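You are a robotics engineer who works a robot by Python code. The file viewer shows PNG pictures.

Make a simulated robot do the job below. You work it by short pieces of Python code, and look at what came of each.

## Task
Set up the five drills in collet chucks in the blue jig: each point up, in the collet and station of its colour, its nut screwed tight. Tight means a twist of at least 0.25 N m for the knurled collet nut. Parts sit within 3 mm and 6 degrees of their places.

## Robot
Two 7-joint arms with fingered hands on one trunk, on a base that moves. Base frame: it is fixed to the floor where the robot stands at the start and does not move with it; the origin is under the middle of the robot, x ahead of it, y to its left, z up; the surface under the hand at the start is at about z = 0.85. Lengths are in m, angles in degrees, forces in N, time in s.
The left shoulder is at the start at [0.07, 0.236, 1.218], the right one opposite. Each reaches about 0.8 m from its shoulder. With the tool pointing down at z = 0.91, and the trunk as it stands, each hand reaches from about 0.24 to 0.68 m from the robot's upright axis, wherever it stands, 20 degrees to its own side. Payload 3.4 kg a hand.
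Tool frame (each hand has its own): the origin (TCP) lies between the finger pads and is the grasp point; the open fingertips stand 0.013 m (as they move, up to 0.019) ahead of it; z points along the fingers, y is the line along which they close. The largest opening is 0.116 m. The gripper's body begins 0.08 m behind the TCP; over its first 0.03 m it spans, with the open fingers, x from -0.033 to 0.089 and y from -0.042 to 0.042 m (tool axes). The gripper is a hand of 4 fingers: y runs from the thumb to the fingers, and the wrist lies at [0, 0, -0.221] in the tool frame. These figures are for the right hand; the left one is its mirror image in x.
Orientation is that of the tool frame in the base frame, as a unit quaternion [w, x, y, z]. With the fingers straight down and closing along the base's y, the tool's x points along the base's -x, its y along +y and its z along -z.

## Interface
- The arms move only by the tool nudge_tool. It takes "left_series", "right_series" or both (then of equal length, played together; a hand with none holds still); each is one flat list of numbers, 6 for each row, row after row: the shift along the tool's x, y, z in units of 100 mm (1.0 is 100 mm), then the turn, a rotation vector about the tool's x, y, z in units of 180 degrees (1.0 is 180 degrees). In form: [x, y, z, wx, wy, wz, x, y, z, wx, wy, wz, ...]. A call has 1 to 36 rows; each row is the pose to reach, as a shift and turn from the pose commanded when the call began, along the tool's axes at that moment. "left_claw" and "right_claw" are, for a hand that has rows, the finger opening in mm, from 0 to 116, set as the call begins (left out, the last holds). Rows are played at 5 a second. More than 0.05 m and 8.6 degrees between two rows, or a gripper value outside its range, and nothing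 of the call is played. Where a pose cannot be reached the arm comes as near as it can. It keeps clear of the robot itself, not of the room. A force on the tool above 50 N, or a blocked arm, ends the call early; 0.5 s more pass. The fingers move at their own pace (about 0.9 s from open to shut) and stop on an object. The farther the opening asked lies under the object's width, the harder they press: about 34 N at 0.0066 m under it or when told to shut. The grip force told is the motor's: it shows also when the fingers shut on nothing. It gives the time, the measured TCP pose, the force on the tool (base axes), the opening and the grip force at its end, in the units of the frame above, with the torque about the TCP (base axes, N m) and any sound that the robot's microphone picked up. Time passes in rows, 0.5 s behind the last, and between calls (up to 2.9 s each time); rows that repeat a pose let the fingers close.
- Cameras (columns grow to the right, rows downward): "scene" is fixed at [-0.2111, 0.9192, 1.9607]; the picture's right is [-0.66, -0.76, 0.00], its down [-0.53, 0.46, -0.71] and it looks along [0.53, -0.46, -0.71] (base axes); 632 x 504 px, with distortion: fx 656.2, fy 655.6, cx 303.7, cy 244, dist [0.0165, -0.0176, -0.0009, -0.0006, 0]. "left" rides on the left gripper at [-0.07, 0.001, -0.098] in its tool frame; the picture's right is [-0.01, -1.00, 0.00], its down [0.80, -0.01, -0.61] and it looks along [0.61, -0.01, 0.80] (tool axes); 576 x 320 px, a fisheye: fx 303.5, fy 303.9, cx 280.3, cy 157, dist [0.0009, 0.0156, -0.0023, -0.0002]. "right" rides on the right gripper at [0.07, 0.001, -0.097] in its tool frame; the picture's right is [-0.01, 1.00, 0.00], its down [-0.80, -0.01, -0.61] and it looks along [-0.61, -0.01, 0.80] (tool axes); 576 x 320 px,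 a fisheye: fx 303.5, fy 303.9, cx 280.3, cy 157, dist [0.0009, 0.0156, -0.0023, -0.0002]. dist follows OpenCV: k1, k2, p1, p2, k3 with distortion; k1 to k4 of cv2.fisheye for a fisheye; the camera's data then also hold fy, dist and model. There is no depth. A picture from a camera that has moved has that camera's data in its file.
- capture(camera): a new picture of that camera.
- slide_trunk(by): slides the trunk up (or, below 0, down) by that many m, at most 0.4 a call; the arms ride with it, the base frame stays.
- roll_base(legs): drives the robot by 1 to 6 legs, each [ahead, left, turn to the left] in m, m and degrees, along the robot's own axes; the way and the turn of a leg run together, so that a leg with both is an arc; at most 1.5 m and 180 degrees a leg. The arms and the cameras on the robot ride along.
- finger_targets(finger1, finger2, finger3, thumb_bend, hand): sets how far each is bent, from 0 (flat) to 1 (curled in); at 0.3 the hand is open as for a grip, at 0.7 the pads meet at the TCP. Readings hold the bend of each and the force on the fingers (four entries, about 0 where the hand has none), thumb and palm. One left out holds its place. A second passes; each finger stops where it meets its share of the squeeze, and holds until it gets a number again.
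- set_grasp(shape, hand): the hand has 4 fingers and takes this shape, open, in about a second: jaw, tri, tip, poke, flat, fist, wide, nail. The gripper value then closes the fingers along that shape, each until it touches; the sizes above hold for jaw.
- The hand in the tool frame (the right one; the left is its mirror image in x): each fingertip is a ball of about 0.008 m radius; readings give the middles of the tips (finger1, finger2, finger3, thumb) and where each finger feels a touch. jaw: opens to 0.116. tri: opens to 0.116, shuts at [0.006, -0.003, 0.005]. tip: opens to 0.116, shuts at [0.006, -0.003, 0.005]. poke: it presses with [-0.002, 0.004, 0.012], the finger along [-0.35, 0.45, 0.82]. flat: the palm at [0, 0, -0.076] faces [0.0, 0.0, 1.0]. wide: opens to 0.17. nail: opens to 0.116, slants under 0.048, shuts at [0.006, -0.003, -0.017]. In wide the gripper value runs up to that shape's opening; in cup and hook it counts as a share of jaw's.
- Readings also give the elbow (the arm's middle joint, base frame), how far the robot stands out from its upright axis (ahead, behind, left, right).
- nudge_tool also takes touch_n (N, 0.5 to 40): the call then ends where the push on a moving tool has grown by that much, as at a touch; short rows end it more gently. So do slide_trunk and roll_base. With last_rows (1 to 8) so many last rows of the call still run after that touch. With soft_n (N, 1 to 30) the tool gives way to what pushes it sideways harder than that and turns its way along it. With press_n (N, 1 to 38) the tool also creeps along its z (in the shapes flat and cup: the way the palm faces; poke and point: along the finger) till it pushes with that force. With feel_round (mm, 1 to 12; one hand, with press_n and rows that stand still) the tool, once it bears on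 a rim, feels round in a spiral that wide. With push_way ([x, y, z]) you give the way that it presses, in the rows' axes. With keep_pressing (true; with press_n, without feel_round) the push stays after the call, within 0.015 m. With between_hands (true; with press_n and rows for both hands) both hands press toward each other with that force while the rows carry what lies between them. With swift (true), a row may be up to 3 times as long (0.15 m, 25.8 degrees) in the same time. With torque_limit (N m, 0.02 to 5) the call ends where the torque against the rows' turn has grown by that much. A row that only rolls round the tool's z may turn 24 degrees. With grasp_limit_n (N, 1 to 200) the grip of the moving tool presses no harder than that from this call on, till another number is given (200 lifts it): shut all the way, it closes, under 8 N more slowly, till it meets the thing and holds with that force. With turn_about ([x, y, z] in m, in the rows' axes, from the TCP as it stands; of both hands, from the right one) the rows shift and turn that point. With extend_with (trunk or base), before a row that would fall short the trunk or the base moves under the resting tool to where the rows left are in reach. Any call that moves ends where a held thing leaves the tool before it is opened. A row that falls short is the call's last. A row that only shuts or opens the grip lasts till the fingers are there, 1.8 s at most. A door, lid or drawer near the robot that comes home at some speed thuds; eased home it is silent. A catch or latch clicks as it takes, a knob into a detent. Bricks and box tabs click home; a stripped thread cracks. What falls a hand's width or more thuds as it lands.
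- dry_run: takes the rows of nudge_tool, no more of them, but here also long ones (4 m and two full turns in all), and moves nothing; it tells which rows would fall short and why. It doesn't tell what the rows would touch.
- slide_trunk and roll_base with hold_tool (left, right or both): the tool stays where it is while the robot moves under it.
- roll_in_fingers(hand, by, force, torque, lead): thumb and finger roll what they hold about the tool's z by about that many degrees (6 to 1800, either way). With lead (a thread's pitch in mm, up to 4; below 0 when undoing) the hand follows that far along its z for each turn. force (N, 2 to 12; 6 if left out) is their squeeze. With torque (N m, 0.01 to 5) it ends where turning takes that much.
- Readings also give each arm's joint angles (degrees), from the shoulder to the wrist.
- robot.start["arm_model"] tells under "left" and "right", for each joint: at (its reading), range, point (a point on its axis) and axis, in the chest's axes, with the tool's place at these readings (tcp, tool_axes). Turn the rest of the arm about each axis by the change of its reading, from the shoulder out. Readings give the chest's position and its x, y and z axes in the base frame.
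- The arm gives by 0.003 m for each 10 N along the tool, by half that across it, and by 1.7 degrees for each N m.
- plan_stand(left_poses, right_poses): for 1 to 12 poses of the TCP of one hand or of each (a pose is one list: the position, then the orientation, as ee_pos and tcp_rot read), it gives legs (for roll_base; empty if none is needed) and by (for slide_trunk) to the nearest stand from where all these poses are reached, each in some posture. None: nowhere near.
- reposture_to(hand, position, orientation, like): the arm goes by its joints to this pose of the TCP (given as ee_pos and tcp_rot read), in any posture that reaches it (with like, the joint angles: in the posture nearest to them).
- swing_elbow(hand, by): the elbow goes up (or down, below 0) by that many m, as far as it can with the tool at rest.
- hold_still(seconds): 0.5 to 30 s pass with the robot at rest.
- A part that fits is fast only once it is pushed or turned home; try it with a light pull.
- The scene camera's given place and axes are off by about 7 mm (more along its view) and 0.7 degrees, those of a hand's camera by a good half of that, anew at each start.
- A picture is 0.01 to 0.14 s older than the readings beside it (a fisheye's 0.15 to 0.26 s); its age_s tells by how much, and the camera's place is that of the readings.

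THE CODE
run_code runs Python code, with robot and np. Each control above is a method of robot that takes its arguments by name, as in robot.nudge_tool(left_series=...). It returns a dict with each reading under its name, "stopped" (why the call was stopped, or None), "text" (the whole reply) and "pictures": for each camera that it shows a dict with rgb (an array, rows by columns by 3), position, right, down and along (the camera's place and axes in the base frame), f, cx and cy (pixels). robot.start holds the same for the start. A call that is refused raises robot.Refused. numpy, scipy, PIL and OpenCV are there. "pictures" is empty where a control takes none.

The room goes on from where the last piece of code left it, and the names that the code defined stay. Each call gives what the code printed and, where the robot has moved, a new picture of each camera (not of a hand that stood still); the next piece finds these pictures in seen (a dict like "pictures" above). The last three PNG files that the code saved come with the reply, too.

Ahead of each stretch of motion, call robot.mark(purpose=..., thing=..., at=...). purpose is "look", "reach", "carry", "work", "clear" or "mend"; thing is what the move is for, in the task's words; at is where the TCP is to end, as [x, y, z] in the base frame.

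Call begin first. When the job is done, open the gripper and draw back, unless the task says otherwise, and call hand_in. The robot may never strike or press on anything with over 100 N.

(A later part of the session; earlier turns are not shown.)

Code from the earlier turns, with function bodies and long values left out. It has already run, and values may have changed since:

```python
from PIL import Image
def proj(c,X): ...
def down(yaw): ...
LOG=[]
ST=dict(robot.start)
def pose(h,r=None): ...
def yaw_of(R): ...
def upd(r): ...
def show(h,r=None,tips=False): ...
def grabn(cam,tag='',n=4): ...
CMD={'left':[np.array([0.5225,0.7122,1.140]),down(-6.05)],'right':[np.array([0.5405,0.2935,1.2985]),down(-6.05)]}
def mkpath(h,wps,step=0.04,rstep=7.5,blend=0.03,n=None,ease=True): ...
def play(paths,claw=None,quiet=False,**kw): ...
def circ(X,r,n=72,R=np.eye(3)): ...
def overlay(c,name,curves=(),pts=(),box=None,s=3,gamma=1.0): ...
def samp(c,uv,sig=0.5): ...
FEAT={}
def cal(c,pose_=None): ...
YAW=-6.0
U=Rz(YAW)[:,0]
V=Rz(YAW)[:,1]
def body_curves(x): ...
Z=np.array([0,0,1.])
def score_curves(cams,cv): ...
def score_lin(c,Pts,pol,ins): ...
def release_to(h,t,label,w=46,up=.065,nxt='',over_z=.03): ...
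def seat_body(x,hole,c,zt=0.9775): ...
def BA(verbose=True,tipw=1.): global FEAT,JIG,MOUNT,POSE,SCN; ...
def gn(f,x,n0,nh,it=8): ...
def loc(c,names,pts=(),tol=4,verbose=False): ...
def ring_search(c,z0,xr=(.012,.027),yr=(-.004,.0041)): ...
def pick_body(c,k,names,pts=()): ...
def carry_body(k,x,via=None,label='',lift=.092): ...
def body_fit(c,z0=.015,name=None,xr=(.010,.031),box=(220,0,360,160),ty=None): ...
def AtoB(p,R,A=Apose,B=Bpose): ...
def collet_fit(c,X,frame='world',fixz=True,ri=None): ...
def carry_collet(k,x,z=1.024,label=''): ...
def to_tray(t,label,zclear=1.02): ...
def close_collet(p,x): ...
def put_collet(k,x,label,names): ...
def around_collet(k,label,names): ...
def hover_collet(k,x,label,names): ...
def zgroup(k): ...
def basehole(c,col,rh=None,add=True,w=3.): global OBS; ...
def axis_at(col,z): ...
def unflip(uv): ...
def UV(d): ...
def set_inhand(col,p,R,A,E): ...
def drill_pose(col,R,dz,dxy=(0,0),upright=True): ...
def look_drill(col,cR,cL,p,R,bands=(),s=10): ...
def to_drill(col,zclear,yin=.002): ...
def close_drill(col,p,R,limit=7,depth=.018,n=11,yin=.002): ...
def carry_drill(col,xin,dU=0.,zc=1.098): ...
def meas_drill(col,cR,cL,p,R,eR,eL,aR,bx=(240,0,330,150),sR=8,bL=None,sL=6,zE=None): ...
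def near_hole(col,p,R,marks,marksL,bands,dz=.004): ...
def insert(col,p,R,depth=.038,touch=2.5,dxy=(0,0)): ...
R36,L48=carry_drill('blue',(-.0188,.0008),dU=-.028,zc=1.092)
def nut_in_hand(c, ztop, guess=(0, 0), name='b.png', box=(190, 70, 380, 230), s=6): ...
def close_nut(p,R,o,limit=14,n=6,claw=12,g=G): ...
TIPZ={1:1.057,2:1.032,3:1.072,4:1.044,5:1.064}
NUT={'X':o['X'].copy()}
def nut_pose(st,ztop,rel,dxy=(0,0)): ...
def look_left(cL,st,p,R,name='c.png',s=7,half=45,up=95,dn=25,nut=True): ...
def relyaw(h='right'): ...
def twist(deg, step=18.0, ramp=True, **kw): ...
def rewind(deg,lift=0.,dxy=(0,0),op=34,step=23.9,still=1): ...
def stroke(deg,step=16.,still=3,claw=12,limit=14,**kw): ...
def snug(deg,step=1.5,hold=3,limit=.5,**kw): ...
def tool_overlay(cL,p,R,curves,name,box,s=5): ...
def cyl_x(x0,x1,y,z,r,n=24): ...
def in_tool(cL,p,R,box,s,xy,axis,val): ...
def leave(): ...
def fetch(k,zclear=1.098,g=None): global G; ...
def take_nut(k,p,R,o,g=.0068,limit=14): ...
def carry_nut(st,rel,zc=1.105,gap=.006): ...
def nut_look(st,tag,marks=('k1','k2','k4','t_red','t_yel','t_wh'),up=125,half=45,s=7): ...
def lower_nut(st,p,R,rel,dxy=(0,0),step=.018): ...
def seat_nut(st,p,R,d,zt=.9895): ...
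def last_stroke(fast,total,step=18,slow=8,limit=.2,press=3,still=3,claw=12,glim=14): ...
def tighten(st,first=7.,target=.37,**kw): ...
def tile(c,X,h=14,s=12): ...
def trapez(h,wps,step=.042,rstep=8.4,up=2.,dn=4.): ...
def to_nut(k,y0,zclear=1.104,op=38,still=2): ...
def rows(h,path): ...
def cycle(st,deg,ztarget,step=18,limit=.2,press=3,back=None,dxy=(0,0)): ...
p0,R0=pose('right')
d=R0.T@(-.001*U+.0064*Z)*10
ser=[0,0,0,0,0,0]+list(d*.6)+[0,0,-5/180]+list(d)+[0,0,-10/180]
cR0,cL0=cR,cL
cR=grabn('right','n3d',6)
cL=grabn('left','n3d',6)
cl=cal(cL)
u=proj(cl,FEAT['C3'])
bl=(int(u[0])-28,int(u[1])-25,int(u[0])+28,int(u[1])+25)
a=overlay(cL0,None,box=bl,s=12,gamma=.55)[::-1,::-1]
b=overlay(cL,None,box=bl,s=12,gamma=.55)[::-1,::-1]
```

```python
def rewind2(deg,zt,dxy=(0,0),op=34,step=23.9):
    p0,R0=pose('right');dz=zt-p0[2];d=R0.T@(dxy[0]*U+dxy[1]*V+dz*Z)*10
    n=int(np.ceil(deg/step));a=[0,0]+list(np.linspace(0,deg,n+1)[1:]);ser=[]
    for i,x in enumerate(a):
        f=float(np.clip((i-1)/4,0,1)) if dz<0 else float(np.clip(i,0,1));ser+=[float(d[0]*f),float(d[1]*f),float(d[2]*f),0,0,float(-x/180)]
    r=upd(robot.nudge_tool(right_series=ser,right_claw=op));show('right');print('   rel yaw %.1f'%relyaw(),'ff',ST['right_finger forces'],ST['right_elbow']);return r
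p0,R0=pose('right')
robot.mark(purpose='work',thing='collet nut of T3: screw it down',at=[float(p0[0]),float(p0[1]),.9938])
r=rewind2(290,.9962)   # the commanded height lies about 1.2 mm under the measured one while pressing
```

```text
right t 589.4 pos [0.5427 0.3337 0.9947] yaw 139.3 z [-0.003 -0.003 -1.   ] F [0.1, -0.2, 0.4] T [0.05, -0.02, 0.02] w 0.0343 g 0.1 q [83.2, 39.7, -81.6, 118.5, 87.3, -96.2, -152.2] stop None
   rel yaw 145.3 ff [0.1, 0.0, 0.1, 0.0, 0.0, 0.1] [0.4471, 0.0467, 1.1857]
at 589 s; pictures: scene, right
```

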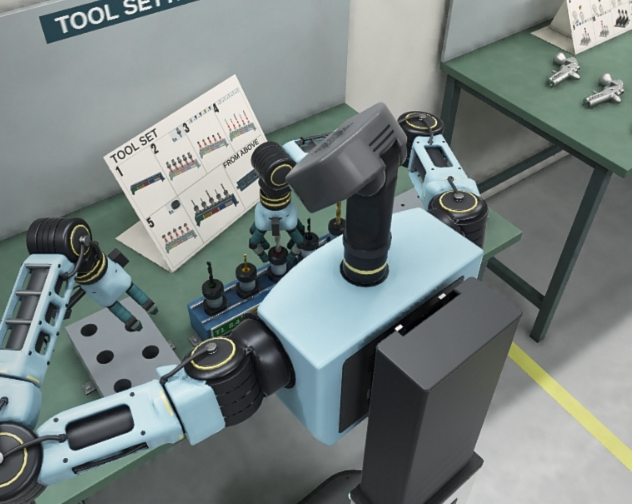

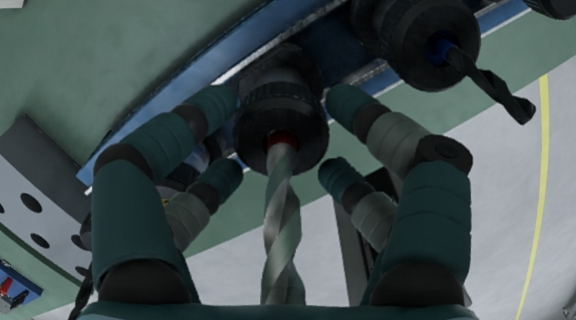

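```python
cA=grabn('right','n3e',4);cLA=grabn('left','n3e',4);POSE[cLA['id']]=POSE[L48['id']]
r=stroke(290,18,still=3,press_n=3,torque_limit=.2)
print(ST['right_elbow'],ST['right_touch'],ST['right_fingertips'])
def lview(cs,name='b.png',s=10):
    out=[]
    for c in cs:
        cl=cal(c);u=proj(cl,FEAT['C3']);bl=(int(u[0])-24,int(u[1])-25,int(u[0])+24,int(u[1])+25)
        out.append(overlay(c,None,box=bl,s=s,gamma=.55)[::-1,::-1])
    Image.fromarray(np.hstack(out)).save(name)
cLB=grabn('left','n3f',4);POSE[cLB['id']]=POSE[L48['id']]
lview([cL0,cLA,cLB])
```

```text
right t 594.9 pos [0.5428 0.334  0.998 ] yaw -150.9 z [ 0.001 -0.004 -1.   ] F [0.0, 0.3, 1.6] T [-0.04, 0.05, 0.06] w 0.0171 g 14.1 q [71.0, 37.0, -68.5, 118.5, 80.8, -105.7, 137.3] stop None
   rel yaw 145.3 -> -144.9 ff [10.5, 10.9, 11.4, 0.0, 11.2, 0.0] TEXT: 
[0.4424, 0.058, 1.144] [[0.014, 0.0122, 0.0126], [-0.015, 0.0127, 0.0107], [-0.0134, -0.0151, 0.0113], [0.0147, -0.0127, 0.0111]] [[0.0188, 0.0136, 0.0043], [-0.0189, 0.0145, 0.0039], [-0.0194, -0.0153, 0.0034], [0.0191, -0.0133, 0.0033]]
at 595 s; pictures: scene, right, b.png
```

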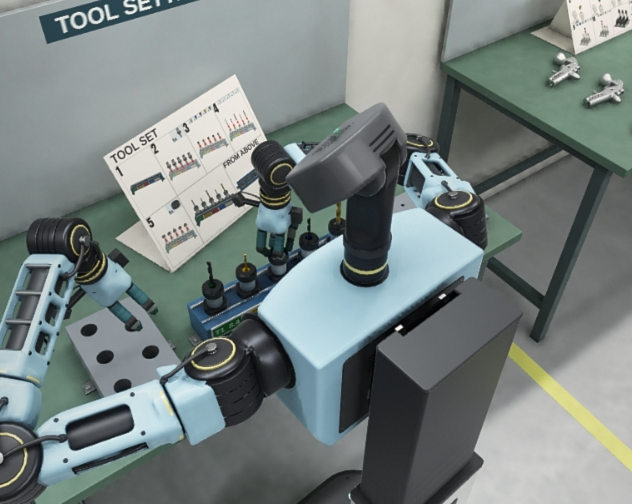

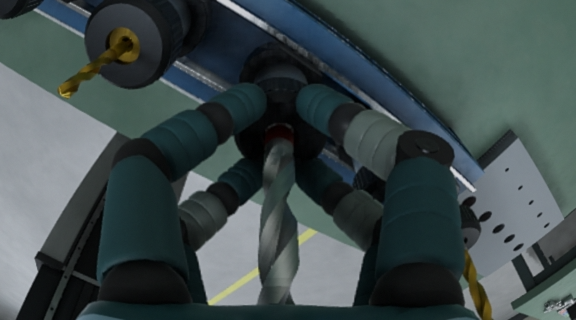

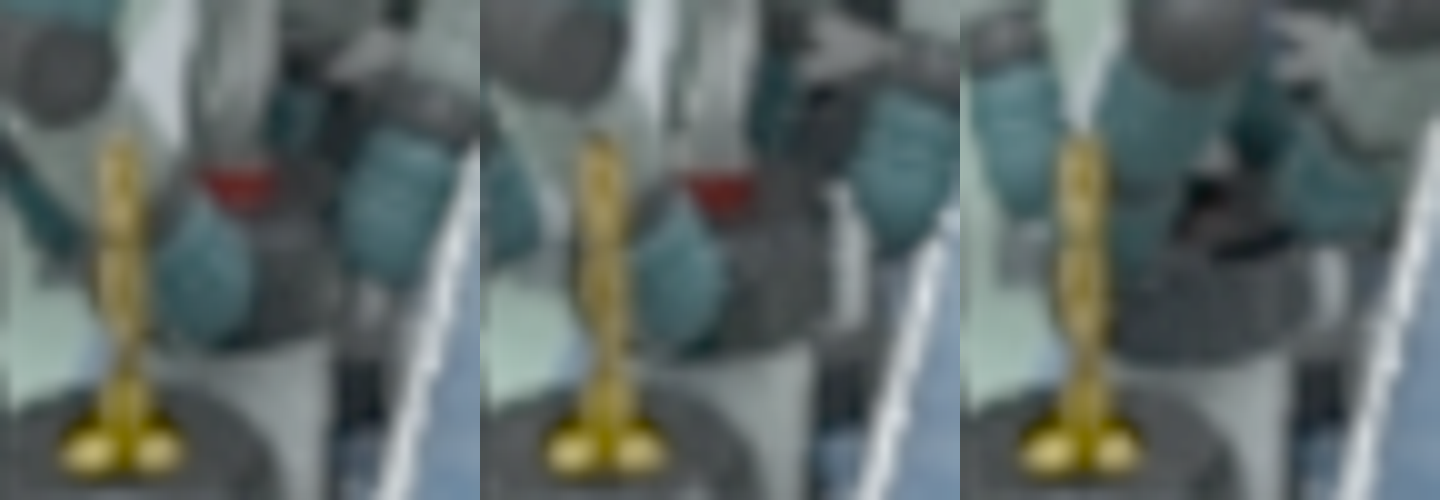

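```python
def nut_edge(c,ref=None,verbose=True):
    cl=cal(c);u=proj(cl,FEAT['C3']);u0,v0=int(u[0]),int(u[1])
    g=c['rgb'].astype(np.float32)
    # reference: yellow collet centroid
    sub=g[v0-27:v0-15,u0+3:u0+22];w=np.clip((sub[...,0]+sub[...,1])/2-sub[...,2]-15,0,None)
    yy,xx=np.mgrid[v0-27:v0-15,u0+3:u0+22]
    w=w*(np.abs(xx-(w*xx).sum()/w.sum())>2.5)
    cy=(w*yy).sum()/w.sum();cx=(w*xx).sum()/w.sum()
    ys=np.arange(v0-17,v0-6,.1);res=[]
    for dx in (-19,-18,-17,-16,-15):
        I=samp(c,np.c_[np.full(len(ys),cx+dx),ys][None])[0].mean(1)
        hi=I[:20].mean();lo=I[-15:].mean();res.append(ys[0]+.1*np.clip((I-lo)/(hi-lo),0,1).sum()-cy)
    if verbose: print(round(cx,2),round(cy,2),np.round(res,2),round(float(np.mean(res)),2))
    return np.mean(res)
for c in (cL0,cL,cLA,cLB): nut_edge(c)
cl=cal(cLB);C=FEAT['C3'];e=(cl['position']-C);e[2]=0;e/=np.linalg.norm(e)
print('px per mm',proj(cl,C+e*.0207+[0,0,-.012])-proj(cl,C+e*.0207+[0,0,-.013]))
lview([cL0,cL,cLA,cLB],s=8)
```

```text
284.85 183.64 [9.59 9.41 9.31 9.11 8.88] 9.26
285.02 183.56 [9.42 9.01 8.47 8.22 8.16] 8.65
284.13 183.7 [10.03  9.43  8.9   8.47  8.25] 9.02
285.06 183.61 [8.68 8.33 8.14 7.96 7.72] 8.17
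px per mm [-0.0018  0.6026]
at 595 s; pictures: b.png
```

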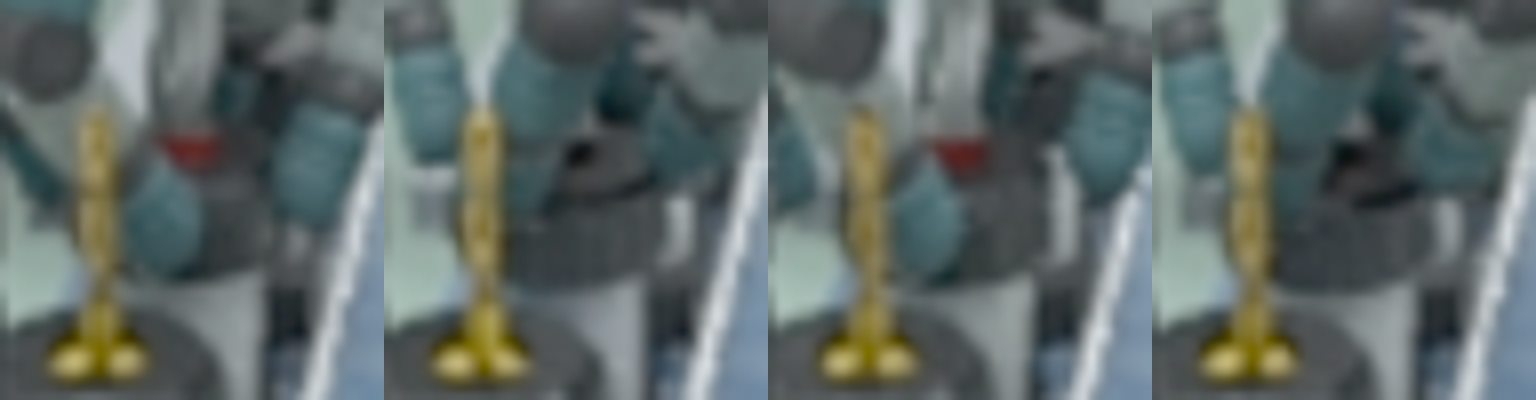

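```python
p0,R0=pose('right')
robot.mark(purpose='work',thing='collet nut of T3: screw it down',at=[float(p0[0]),float(p0[1]),.9955])
r=rewind2(290,.9968)
if ST['right_elbow'][2]<1.18:
    r=upd(robot.swing_elbow(hand='right',by=.06));show('right');print(ST['right_elbow'],ST['right_finger forces'],relyaw())
```

```text
right t 599.2 pos [0.5425 0.3332 0.9949] yaw 139.4 z [ 0.001  0.002 -1.   ] F [-0.1, -0.1, 0.8] T [-0.01, 0.01, 0.01] w 0.0345 g 0.0 q [80.7, 39.6, -78.7, 118.9, 86.1, -98.0, -152.2] stop None
   rel yaw 145.4 ff [0.0, 0.0, 0.0, 0.0, 0.0, 0.0] [0.4441, 0.0456, 1.1776]
right t 600.4 pos [0.5421 0.3338 0.9953] yaw 139.1 z [ 0.002 -0.001 -1.   ] F [-0.2, 0.1, 0.0] T [-0.01, -0.02, 0.0] w 0.0345 g 0.1 q [99.4, 40.0, -98.3, 118.8, 95.0, -84.5, -152.3] stop None
[0.4416, 0.0439, 1.2464] [0.0, 0.0, 0.0, 0.1, 0.1, 0.1] 145.1428031942176
at 600 s; pictures: scene, right
```

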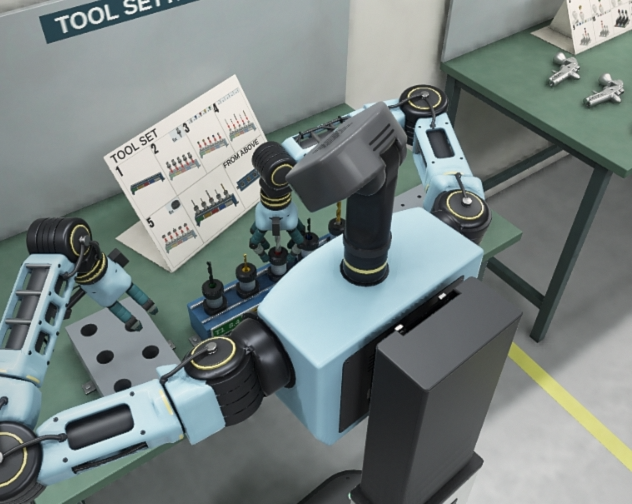

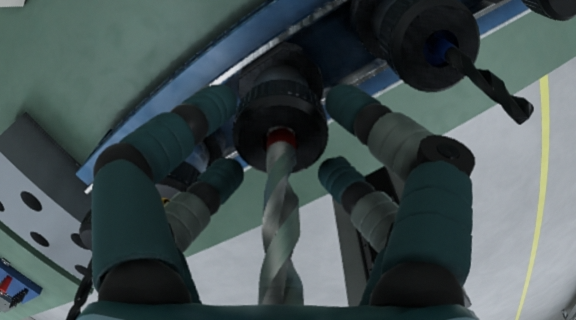

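```python
cLC=grabn('left','n3g',4);POSE[cLC['id']]=POSE[L48['id']];cC=grabn('right','n3g',4)
r=stroke(290,18,still=3,press_n=4,torque_limit=.2)
print(ST['right_elbow'],ST['right_touch'],ST['right_fingertips'])
cLD=grabn('left','n3h',4);POSE[cLD['id']]=POSE[L48['id']]
for c in (cLA,cLC,cL,cLB,cLD): nut_edge(c)
lview([cLA,cLC,cLB,cLD],s=8)
```

```text
right t 605.9 pos [0.542  0.3343 0.9953] yaw -150.8 z [ 0.002 -0.001 -1.   ] F [1.0, 0.3, 3.1] T [0.01, -0.01, 0.02] w 0.0226 g 4.7 q [94.6, 40.3, -93.4, 118.8, 92.6, -87.9, 138.0] stop None
   rel yaw 145.1 -> -144.8 ff [3.4, 1.8, 2.6, 0.1, 1.7, 0.1] TEXT: 
[0.4446, 0.0431, 1.2271] [[0.0161, 0.012, 0.0075], [-0.0153, 0.0137, 0.0081], [-0.0155, -0.0134, 0.0079], [0.0154, -0.0143, 0.0084]] [[0.0187, 0.0156, 0.0038], [-0.0187, 0.0157, 0.0032], [-0.0188, -0.0175, 0.0029], [0.019, -0.017, 0.004]]
284.13 183.7 [10.03  9.43  8.9   8.47  8.25] 9.02
284.74 183.65 [8.78 8.38 8.28 8.08 7.83] 8.27
285.02 183.56 [9.42 9.01 8.47 8.22 8.16] 8.65
285.06 183.61 [8.68 8.33 8.14 7.96 7.72] 8.17
285.1 183.6 [8.21 7.84 7.44 7.15 7.07] 7.54
at 606 s; pictures: scene, right, b.png
```

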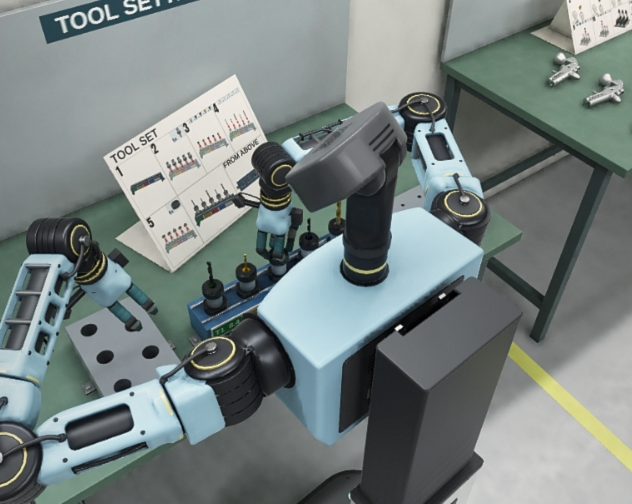

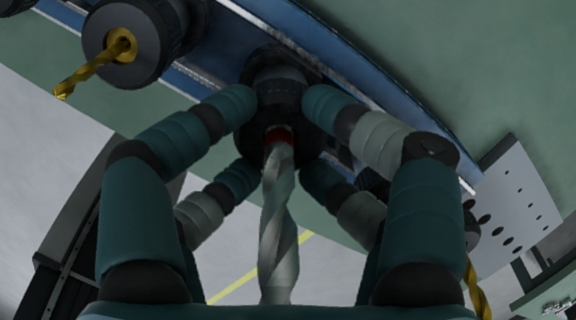

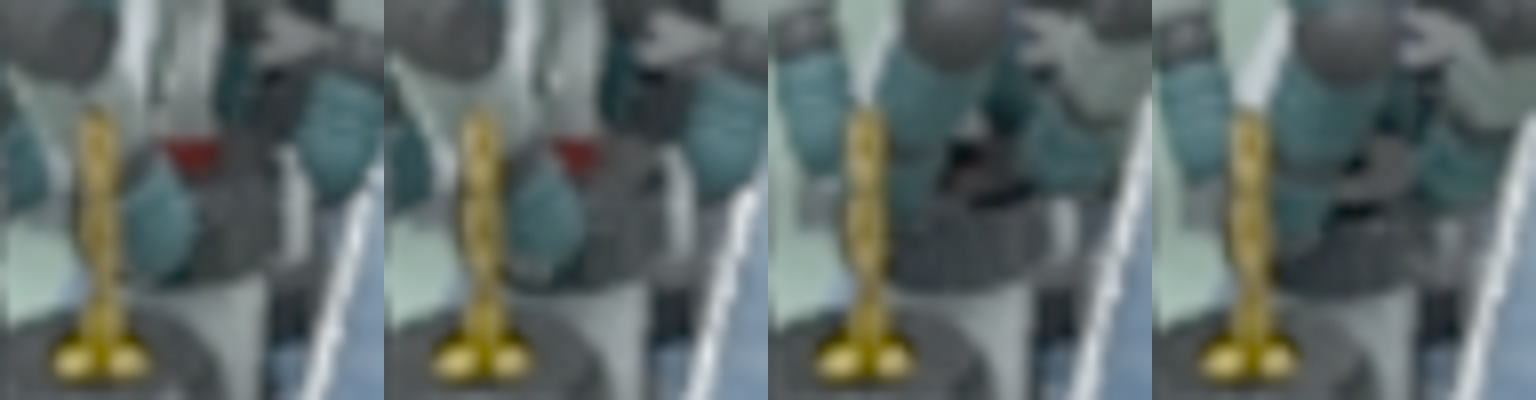

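```python
p0,R0=pose('right')
robot.mark(purpose='work',thing='collet nut of T3: screw it down till tight',at=[float(p0[0]),float(p0[1]),.996])
r=rewind2(290,.9987)
cLE=grabn('left','n3i',4);POSE[cLE['id']]=POSE[L48['id']];cE=grabn('right','n3i',4);nut_edge(cLE)
r=upd(robot.nudge_tool(right_series=[0]*6*3,right_claw=10,grasp_limit_n=14));show('right');print(ST['right_finger forces'],ST['right_touch'],ST['right_fingertips'],ST['right_mean force'])
```

```text
right t 610.8 pos [0.5419 0.3349 0.9963] yaw 139.1 z [ 0.002 -0.001 -1.   ] F [0.1, 0.0, 0.5] T [-0.02, 0.01, -0.02] w 0.0334 g 0.0 q [91.3, 40.3, -90.1, 118.8, 91.1, -90.2, -151.8] stop None
   rel yaw 145.1 ff [0.0, 0.0, 0.1, 0.0, 0.0, 0.1] [0.4459, 0.0444, 1.2167]
284.59 183.77 [8.   7.69 7.38 7.11 7.01] 7.44
right t 612.3 pos [0.5407 0.3343 0.9973] yaw 139.1 z [ 0.002 -0.001 -1.   ] F [0.2, 0.1, 2.8] T [0.01, 0.0, 0.02] w 0.0162 g 9.8 q [91.4, 40.3, -90.0, 118.8, 91.1, -90.2, -151.8] stop None
[6.8, 5.1, 6.3, 0.0, 5.2, 0.1] [[0.0143, 0.0138, 0.0118], [-0.0142, 0.0122, 0.0112], [-0.0139, -0.0146, 0.0127], [0.0152, -0.0128, 0.0094]] [[0.0192, 0.015, 0.0039], [-0.0194, 0.0136, 0.0041], [-0.019, -0.0138, 0.0041], [0.0186, -0.0139, 0.0042]] [0.45, 0.22, 1.38]
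at 612 s; pictures: scene, right
```

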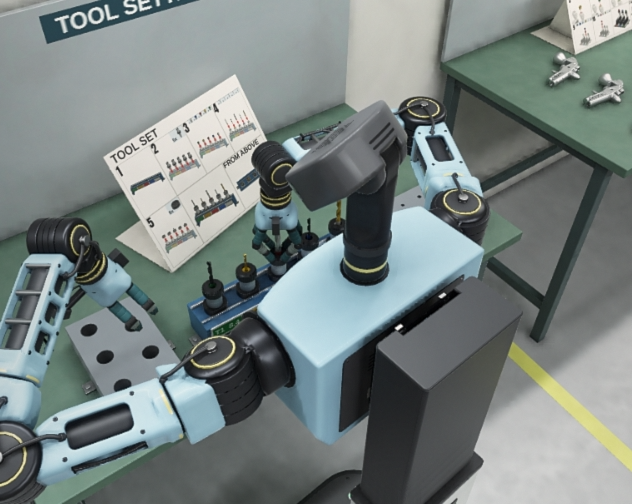

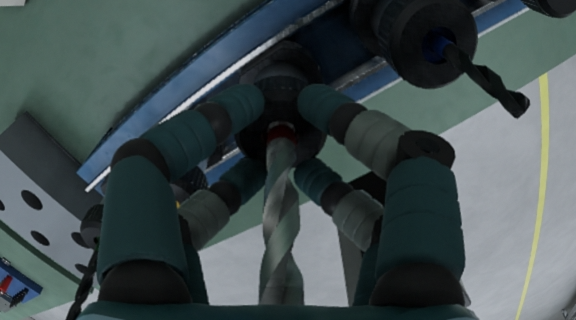

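```python
r=last_stroke(210,305,step=18,slow=8,limit=.2,press=3,still=1,claw=10,glim=14)
print(r['stopped'],ST['right_touch'],ST['right_fingertips'])
cLF=grabn('left','n3j',4);POSE[cLF['id']]=POSE[L48['id']];nut_edge(cLF)
lview([cLD,cLE,cLF],s=9)
```

```text
right t 617.4 pos [0.5417 0.333  0.9959] yaw -133.0 z [-0.    -0.004 -1.   ] F [-0.4, -0.3, 3.0] T [0.05, 0.02, -0.02] w 0.0168 g 13.7 q [82.7, 39.8, -81.4, 118.8, 86.7, -96.2, 120.2] stop stopped in row 23 (right hand): the torque grew by the amount asked; the commanded pose is now the measured one
   rel yaw 145.1 -> -127.0 ff [15.2, 13.2, 13.4, 0.1, 12.5, 0.0] [0.4436, 0.0443, 1.1865]
stopped in row 23 (right hand): the torque grew by the amount asked; the commanded pose is now the measured one [[0.0145, 0.0137, 0.0121], [-0.0143, 0.0136, 0.0123], [-0.0141, -0.0137, 0.0119], [0.0148, -0.0139, 0.0125]] [[0.0192, 0.015, 0.0039], [-0.0192, 0.0145, 0.0034], [-0.019, -0.0138, 0.0041], [0.0193, -0.0142, 0.0036]]
284.1 183.64 [8.18 7.63 7.22 6.93 6.62] 7.31
at 617 s; pictures: scene, right, b.png
```

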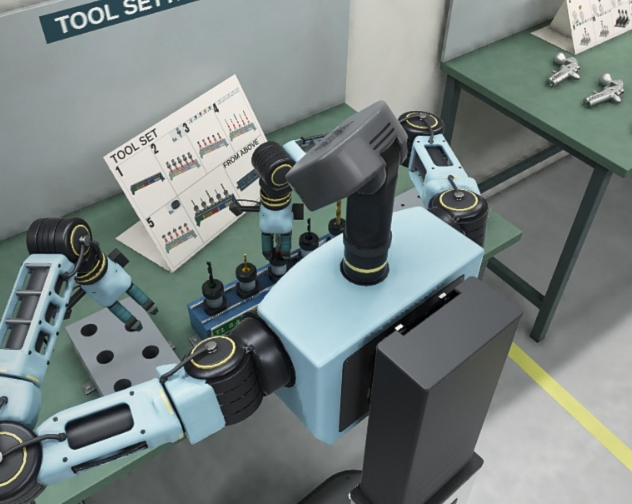

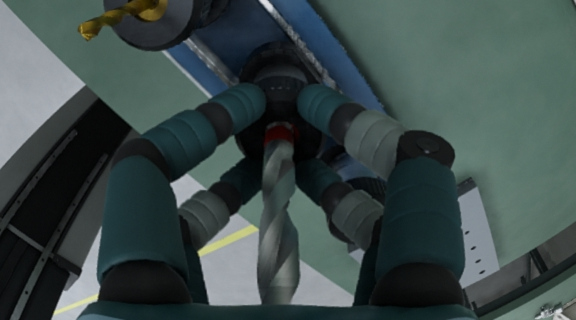

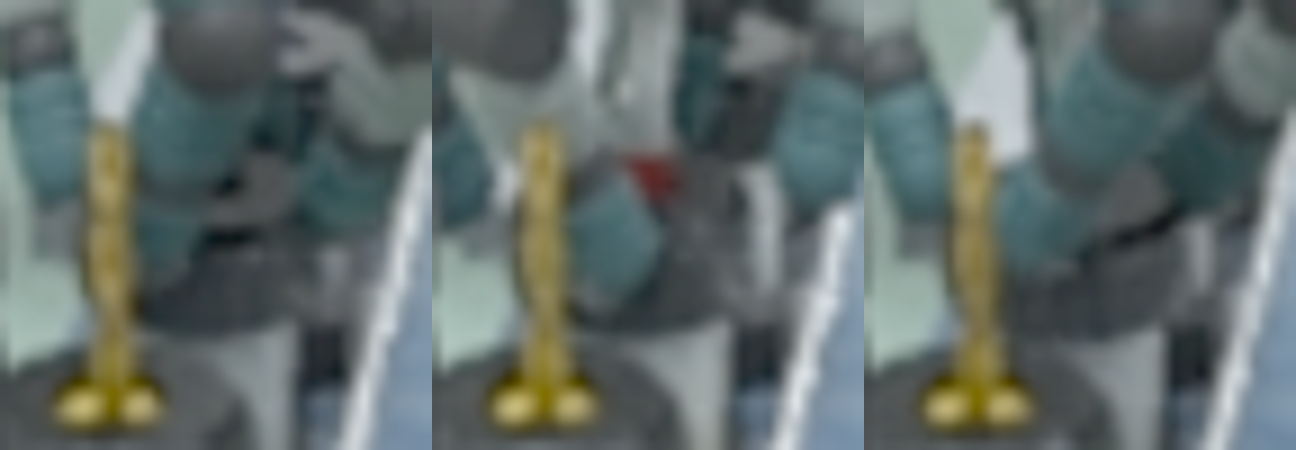

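```python
r=tighten(3,first=7.,target=.36,press_n=3.5)
print(ST['right_ft_torque'],ST['right_finger forces'],ST['right_touch'])
```

```text
right t 619.1 pos [0.5417 0.3329 0.996 ] yaw -138.5 z [ 0.001 -0.002 -1.   ] F [-0.6, -0.4, 4.6] T [0.04, -0.02, 0.43] w 0.0163 g 14.0 q [82.4, 39.7, -81.1, 118.7, 86.6, -96.4, 125.6] stop None
   rel yaw -127.0 -> -132.5 ff [23.3, 12.0, 23.4, 0.1, 12.1, 0.0] [('left_mean force', [-0.21, -0.06, 0.27]), ('right_mean force', [-0.73, -0.42, 3.82])]
[(np.float64(-132.52566581530442), 0.43)]
[0.04, -0.02, 0.43] [23.3, 12.0, 23.4, 0.1, 12.1, 0.0] [[0.0142, 0.0136, 0.0125], [-0.0146, 0.0138, 0.0122], [-0.0142, -0.015, 0.0126], [0.0151, -0.014, 0.012]]
at 619 s; pictures: scene, right
```

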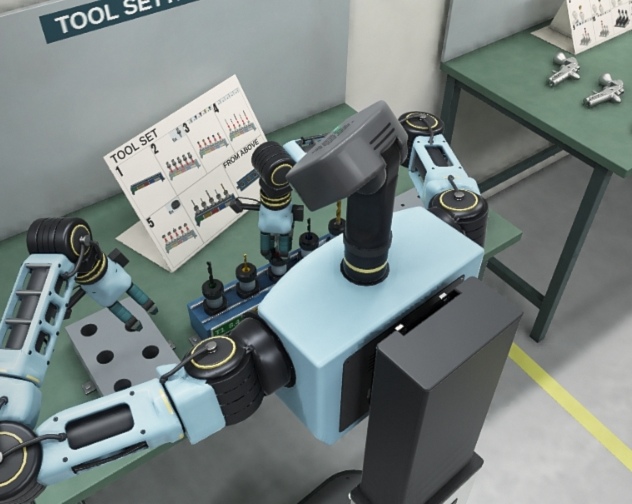

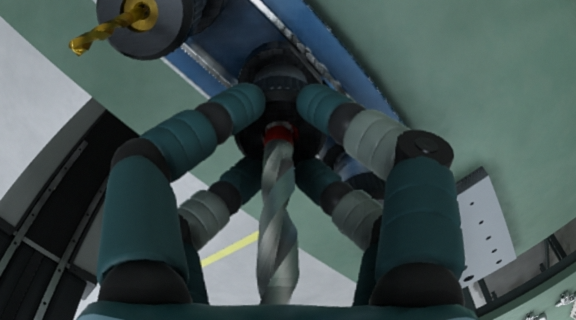

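```python
leave();p0,R0=CMD['right'];p0=p0.copy();R0=R0.copy()
end=np.array([.44,.27,1.17])
robot.mark(purpose='clear',thing='collet nut of T3: let go and draw back',at=[float(x) for x in end])
path=[(p0,R0),(p0,R0)]+[(p0+[0,0,dz],R0) for dz in(.003,.010,.022,.038,.056,.075,.094,.11,.122)]
d=robot.dry_run(right_series=rows('right',path))['text'];print(d)
sv=CMD['right'];CMD['right']=[path[-1][0].copy(),R0.copy()]
path2=mkpath('right',[(end,down(YAW))],step=.03,rstep=8.4);CMD['right']=sv
d2=robot.dry_run(right_series=rows('right',path+path2))['text'];print(len(path2),d2)
assert d.startswith('every row') and d2.startswith('every row')
r=play({'right':path},{'right':38});assert not r['stopped']
r=play({'right':path2},{'right':105})
print(ST['right_elbow'],ST['right_finger forces'])
```

```text
every row is in reach
right fingertips at the last pose, as now bent (base frame): [[0.565, 0.336, 1.113], [0.536, 0.312, 1.113], [0.518, 0.332, 1.113], [0.547, 0.357, 1.113]]
22 every row is in reach
right fingertips at the last pose, as now bent (base frame): [[0.422, 0.288, 1.165], [0.46, 0.282, 1.165], [0.457, 0.256, 1.165], [0.419, 0.26, 1.165]]
right t 622.6 pos [0.5418 0.3354 1.1168] yaw -139.4 z [ 0.001 -0.002 -1.   ] F [0.4, 0.6, 0.6] T [-0.01, -0.01, 0.01] w 0.0384 g 0.1 q [101.3, 37.6, -78.4, 113.0, 105.7, -103.3, 126.3] stop None
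   meas-cmd mm [ 0.1  2.5 -1.2] rot [ 0.   -0.   -0.14]
right t 627.3 pos [0.4393 0.2714 1.1683] yaw -6.3 z [ 0.006 -0.    -1.   ] F [0.8, 0.3, -0.4] T [0.02, -0.01, -0.02] w 0.106 g 0.0 q [107.7, 54.7, -67.6, 132.3, 123.6, -108.6, 0.5] stop None
   meas-cmd mm [-0.7  1.4 -1.7] rot [-0.02 -0.34 -0.31]
[0.3836, -0.0073, 1.2777] [0.0, 0.0, 0.0, 0.1, 0.0, 0.0]
at 627 s; pictures: scene, right
```

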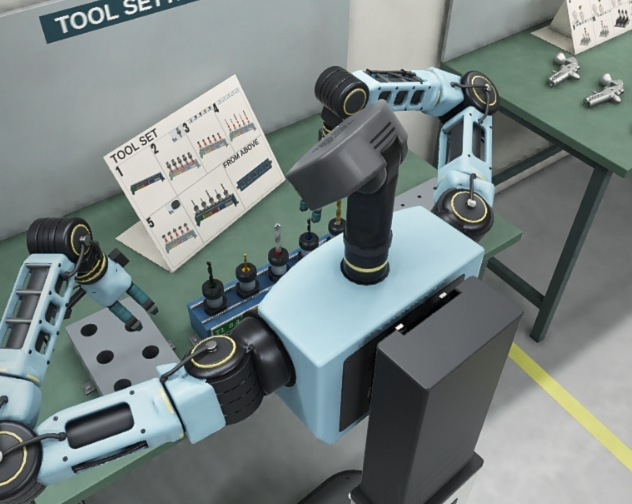

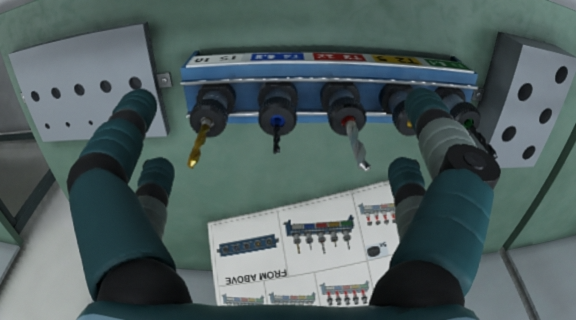

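```python
cR=grabn('right','final',6);cL=grabn('left','final',6);POSE[cL['id']]=POSE[L48['id']];cS=grabn('scene','final',4)
p,R=loc(cR,['k1','k2','k4','t_red','t_yel','t_wh'])
cr=cal(cR)
cur=[];pts=[]
for s in TIPZ:
    C=FEAT['C%d'%s];cur+=[proj(cr,circ(np.r_[C[:2],.9882],.018,24))];pts+=[proj(cr,np.r_[C[:2],TIPZ[s]])]
a=overlay(cR,None,box=(170,35,500,185),s=4,gamma=.6)[::-1,::-1];b=overlay(cR,None,cur,pts=pts,box=(170,35,500,185),s=4,gamma=.6)[::-1,::-1]
Image.fromarray(np.vstack([a,b])).save('a.png')
Image.fromarray(overlay(cL,None,box=(170,60,400,300),s=4,gamma=.7)[::-1,::-1].copy()).save('b.png')
Image.fromarray(overlay(cS,None,box=(170,180,370,350),s=6,gamma=.8)).save('c.png')
```

```text
loc ['k1', 'k2', 'k4', 't_red', 't_yel', 't_wh'] [0.4395 0.2712 1.1684] vs cmd [-0.5  1.2 -1.6] [-0.07 -0.39 -0.5 ]
at 627 s; pictures: a.png, b.png, c.png
```

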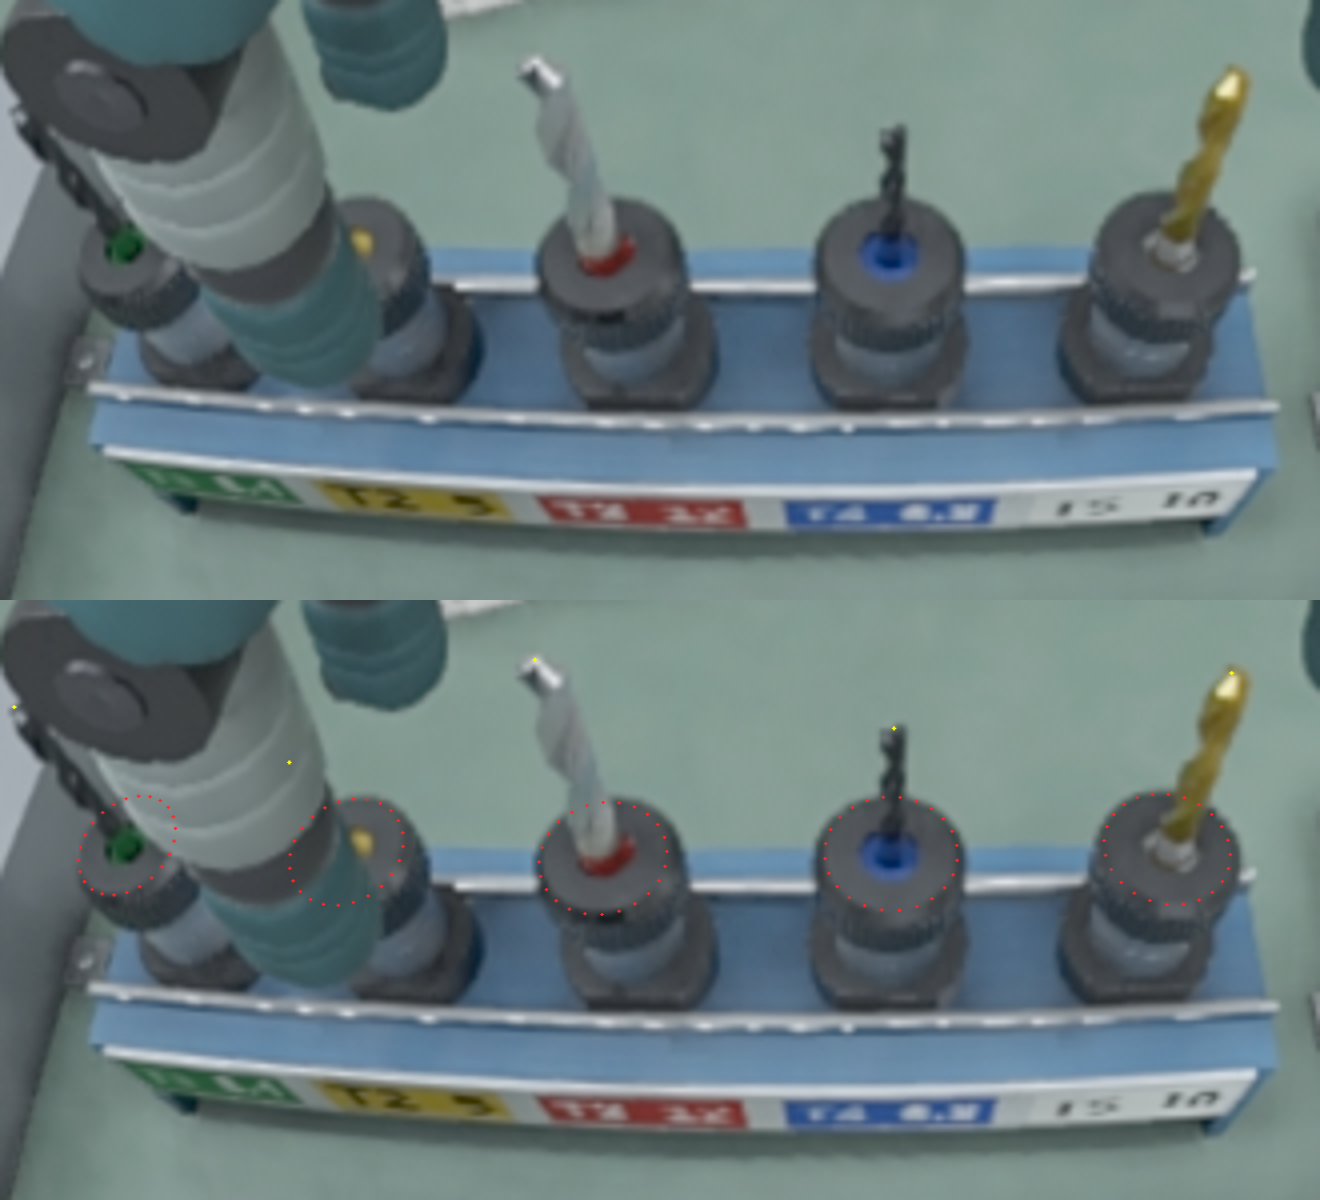

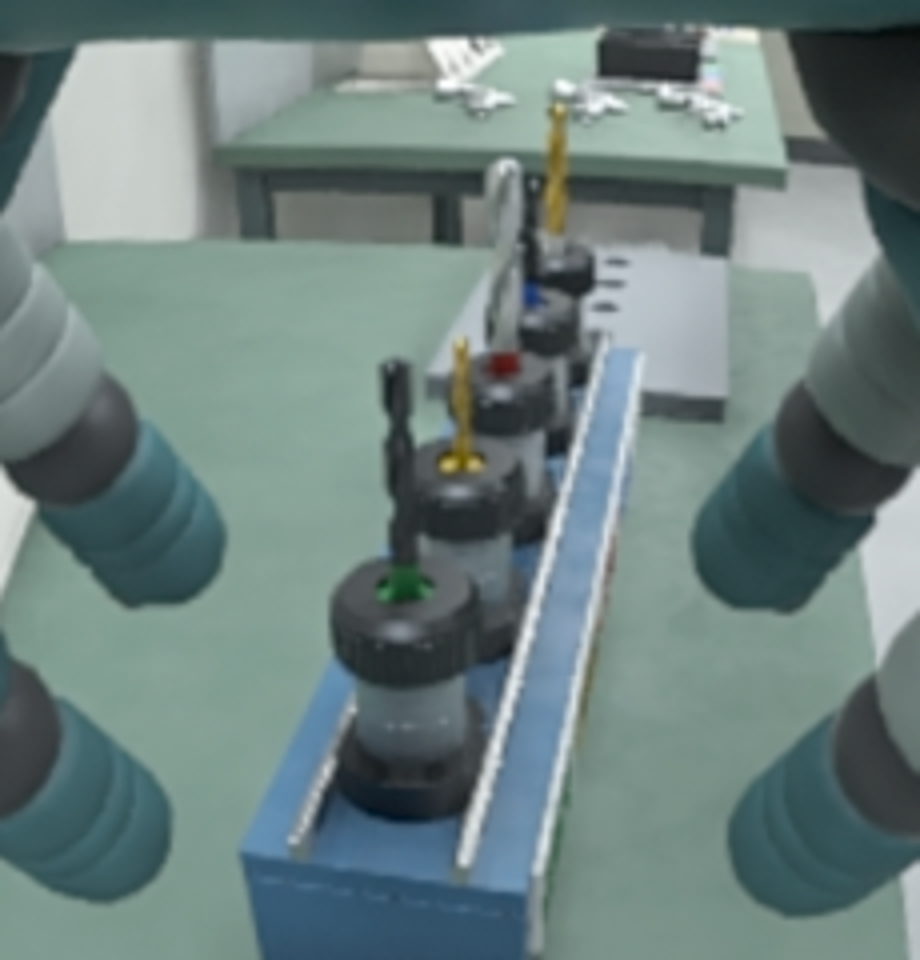

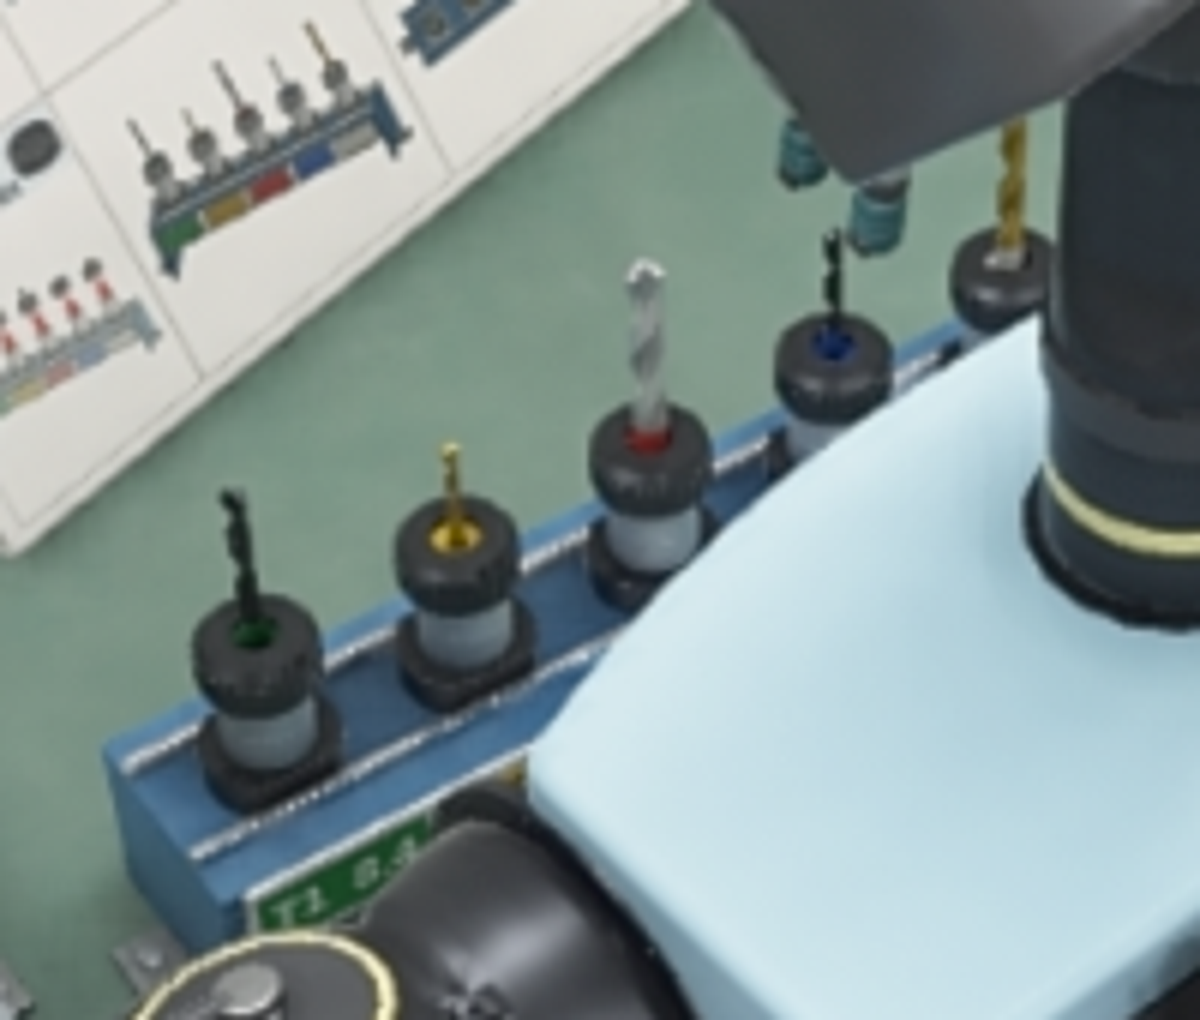

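Request:
hand_in()

```text
Handed in.
```

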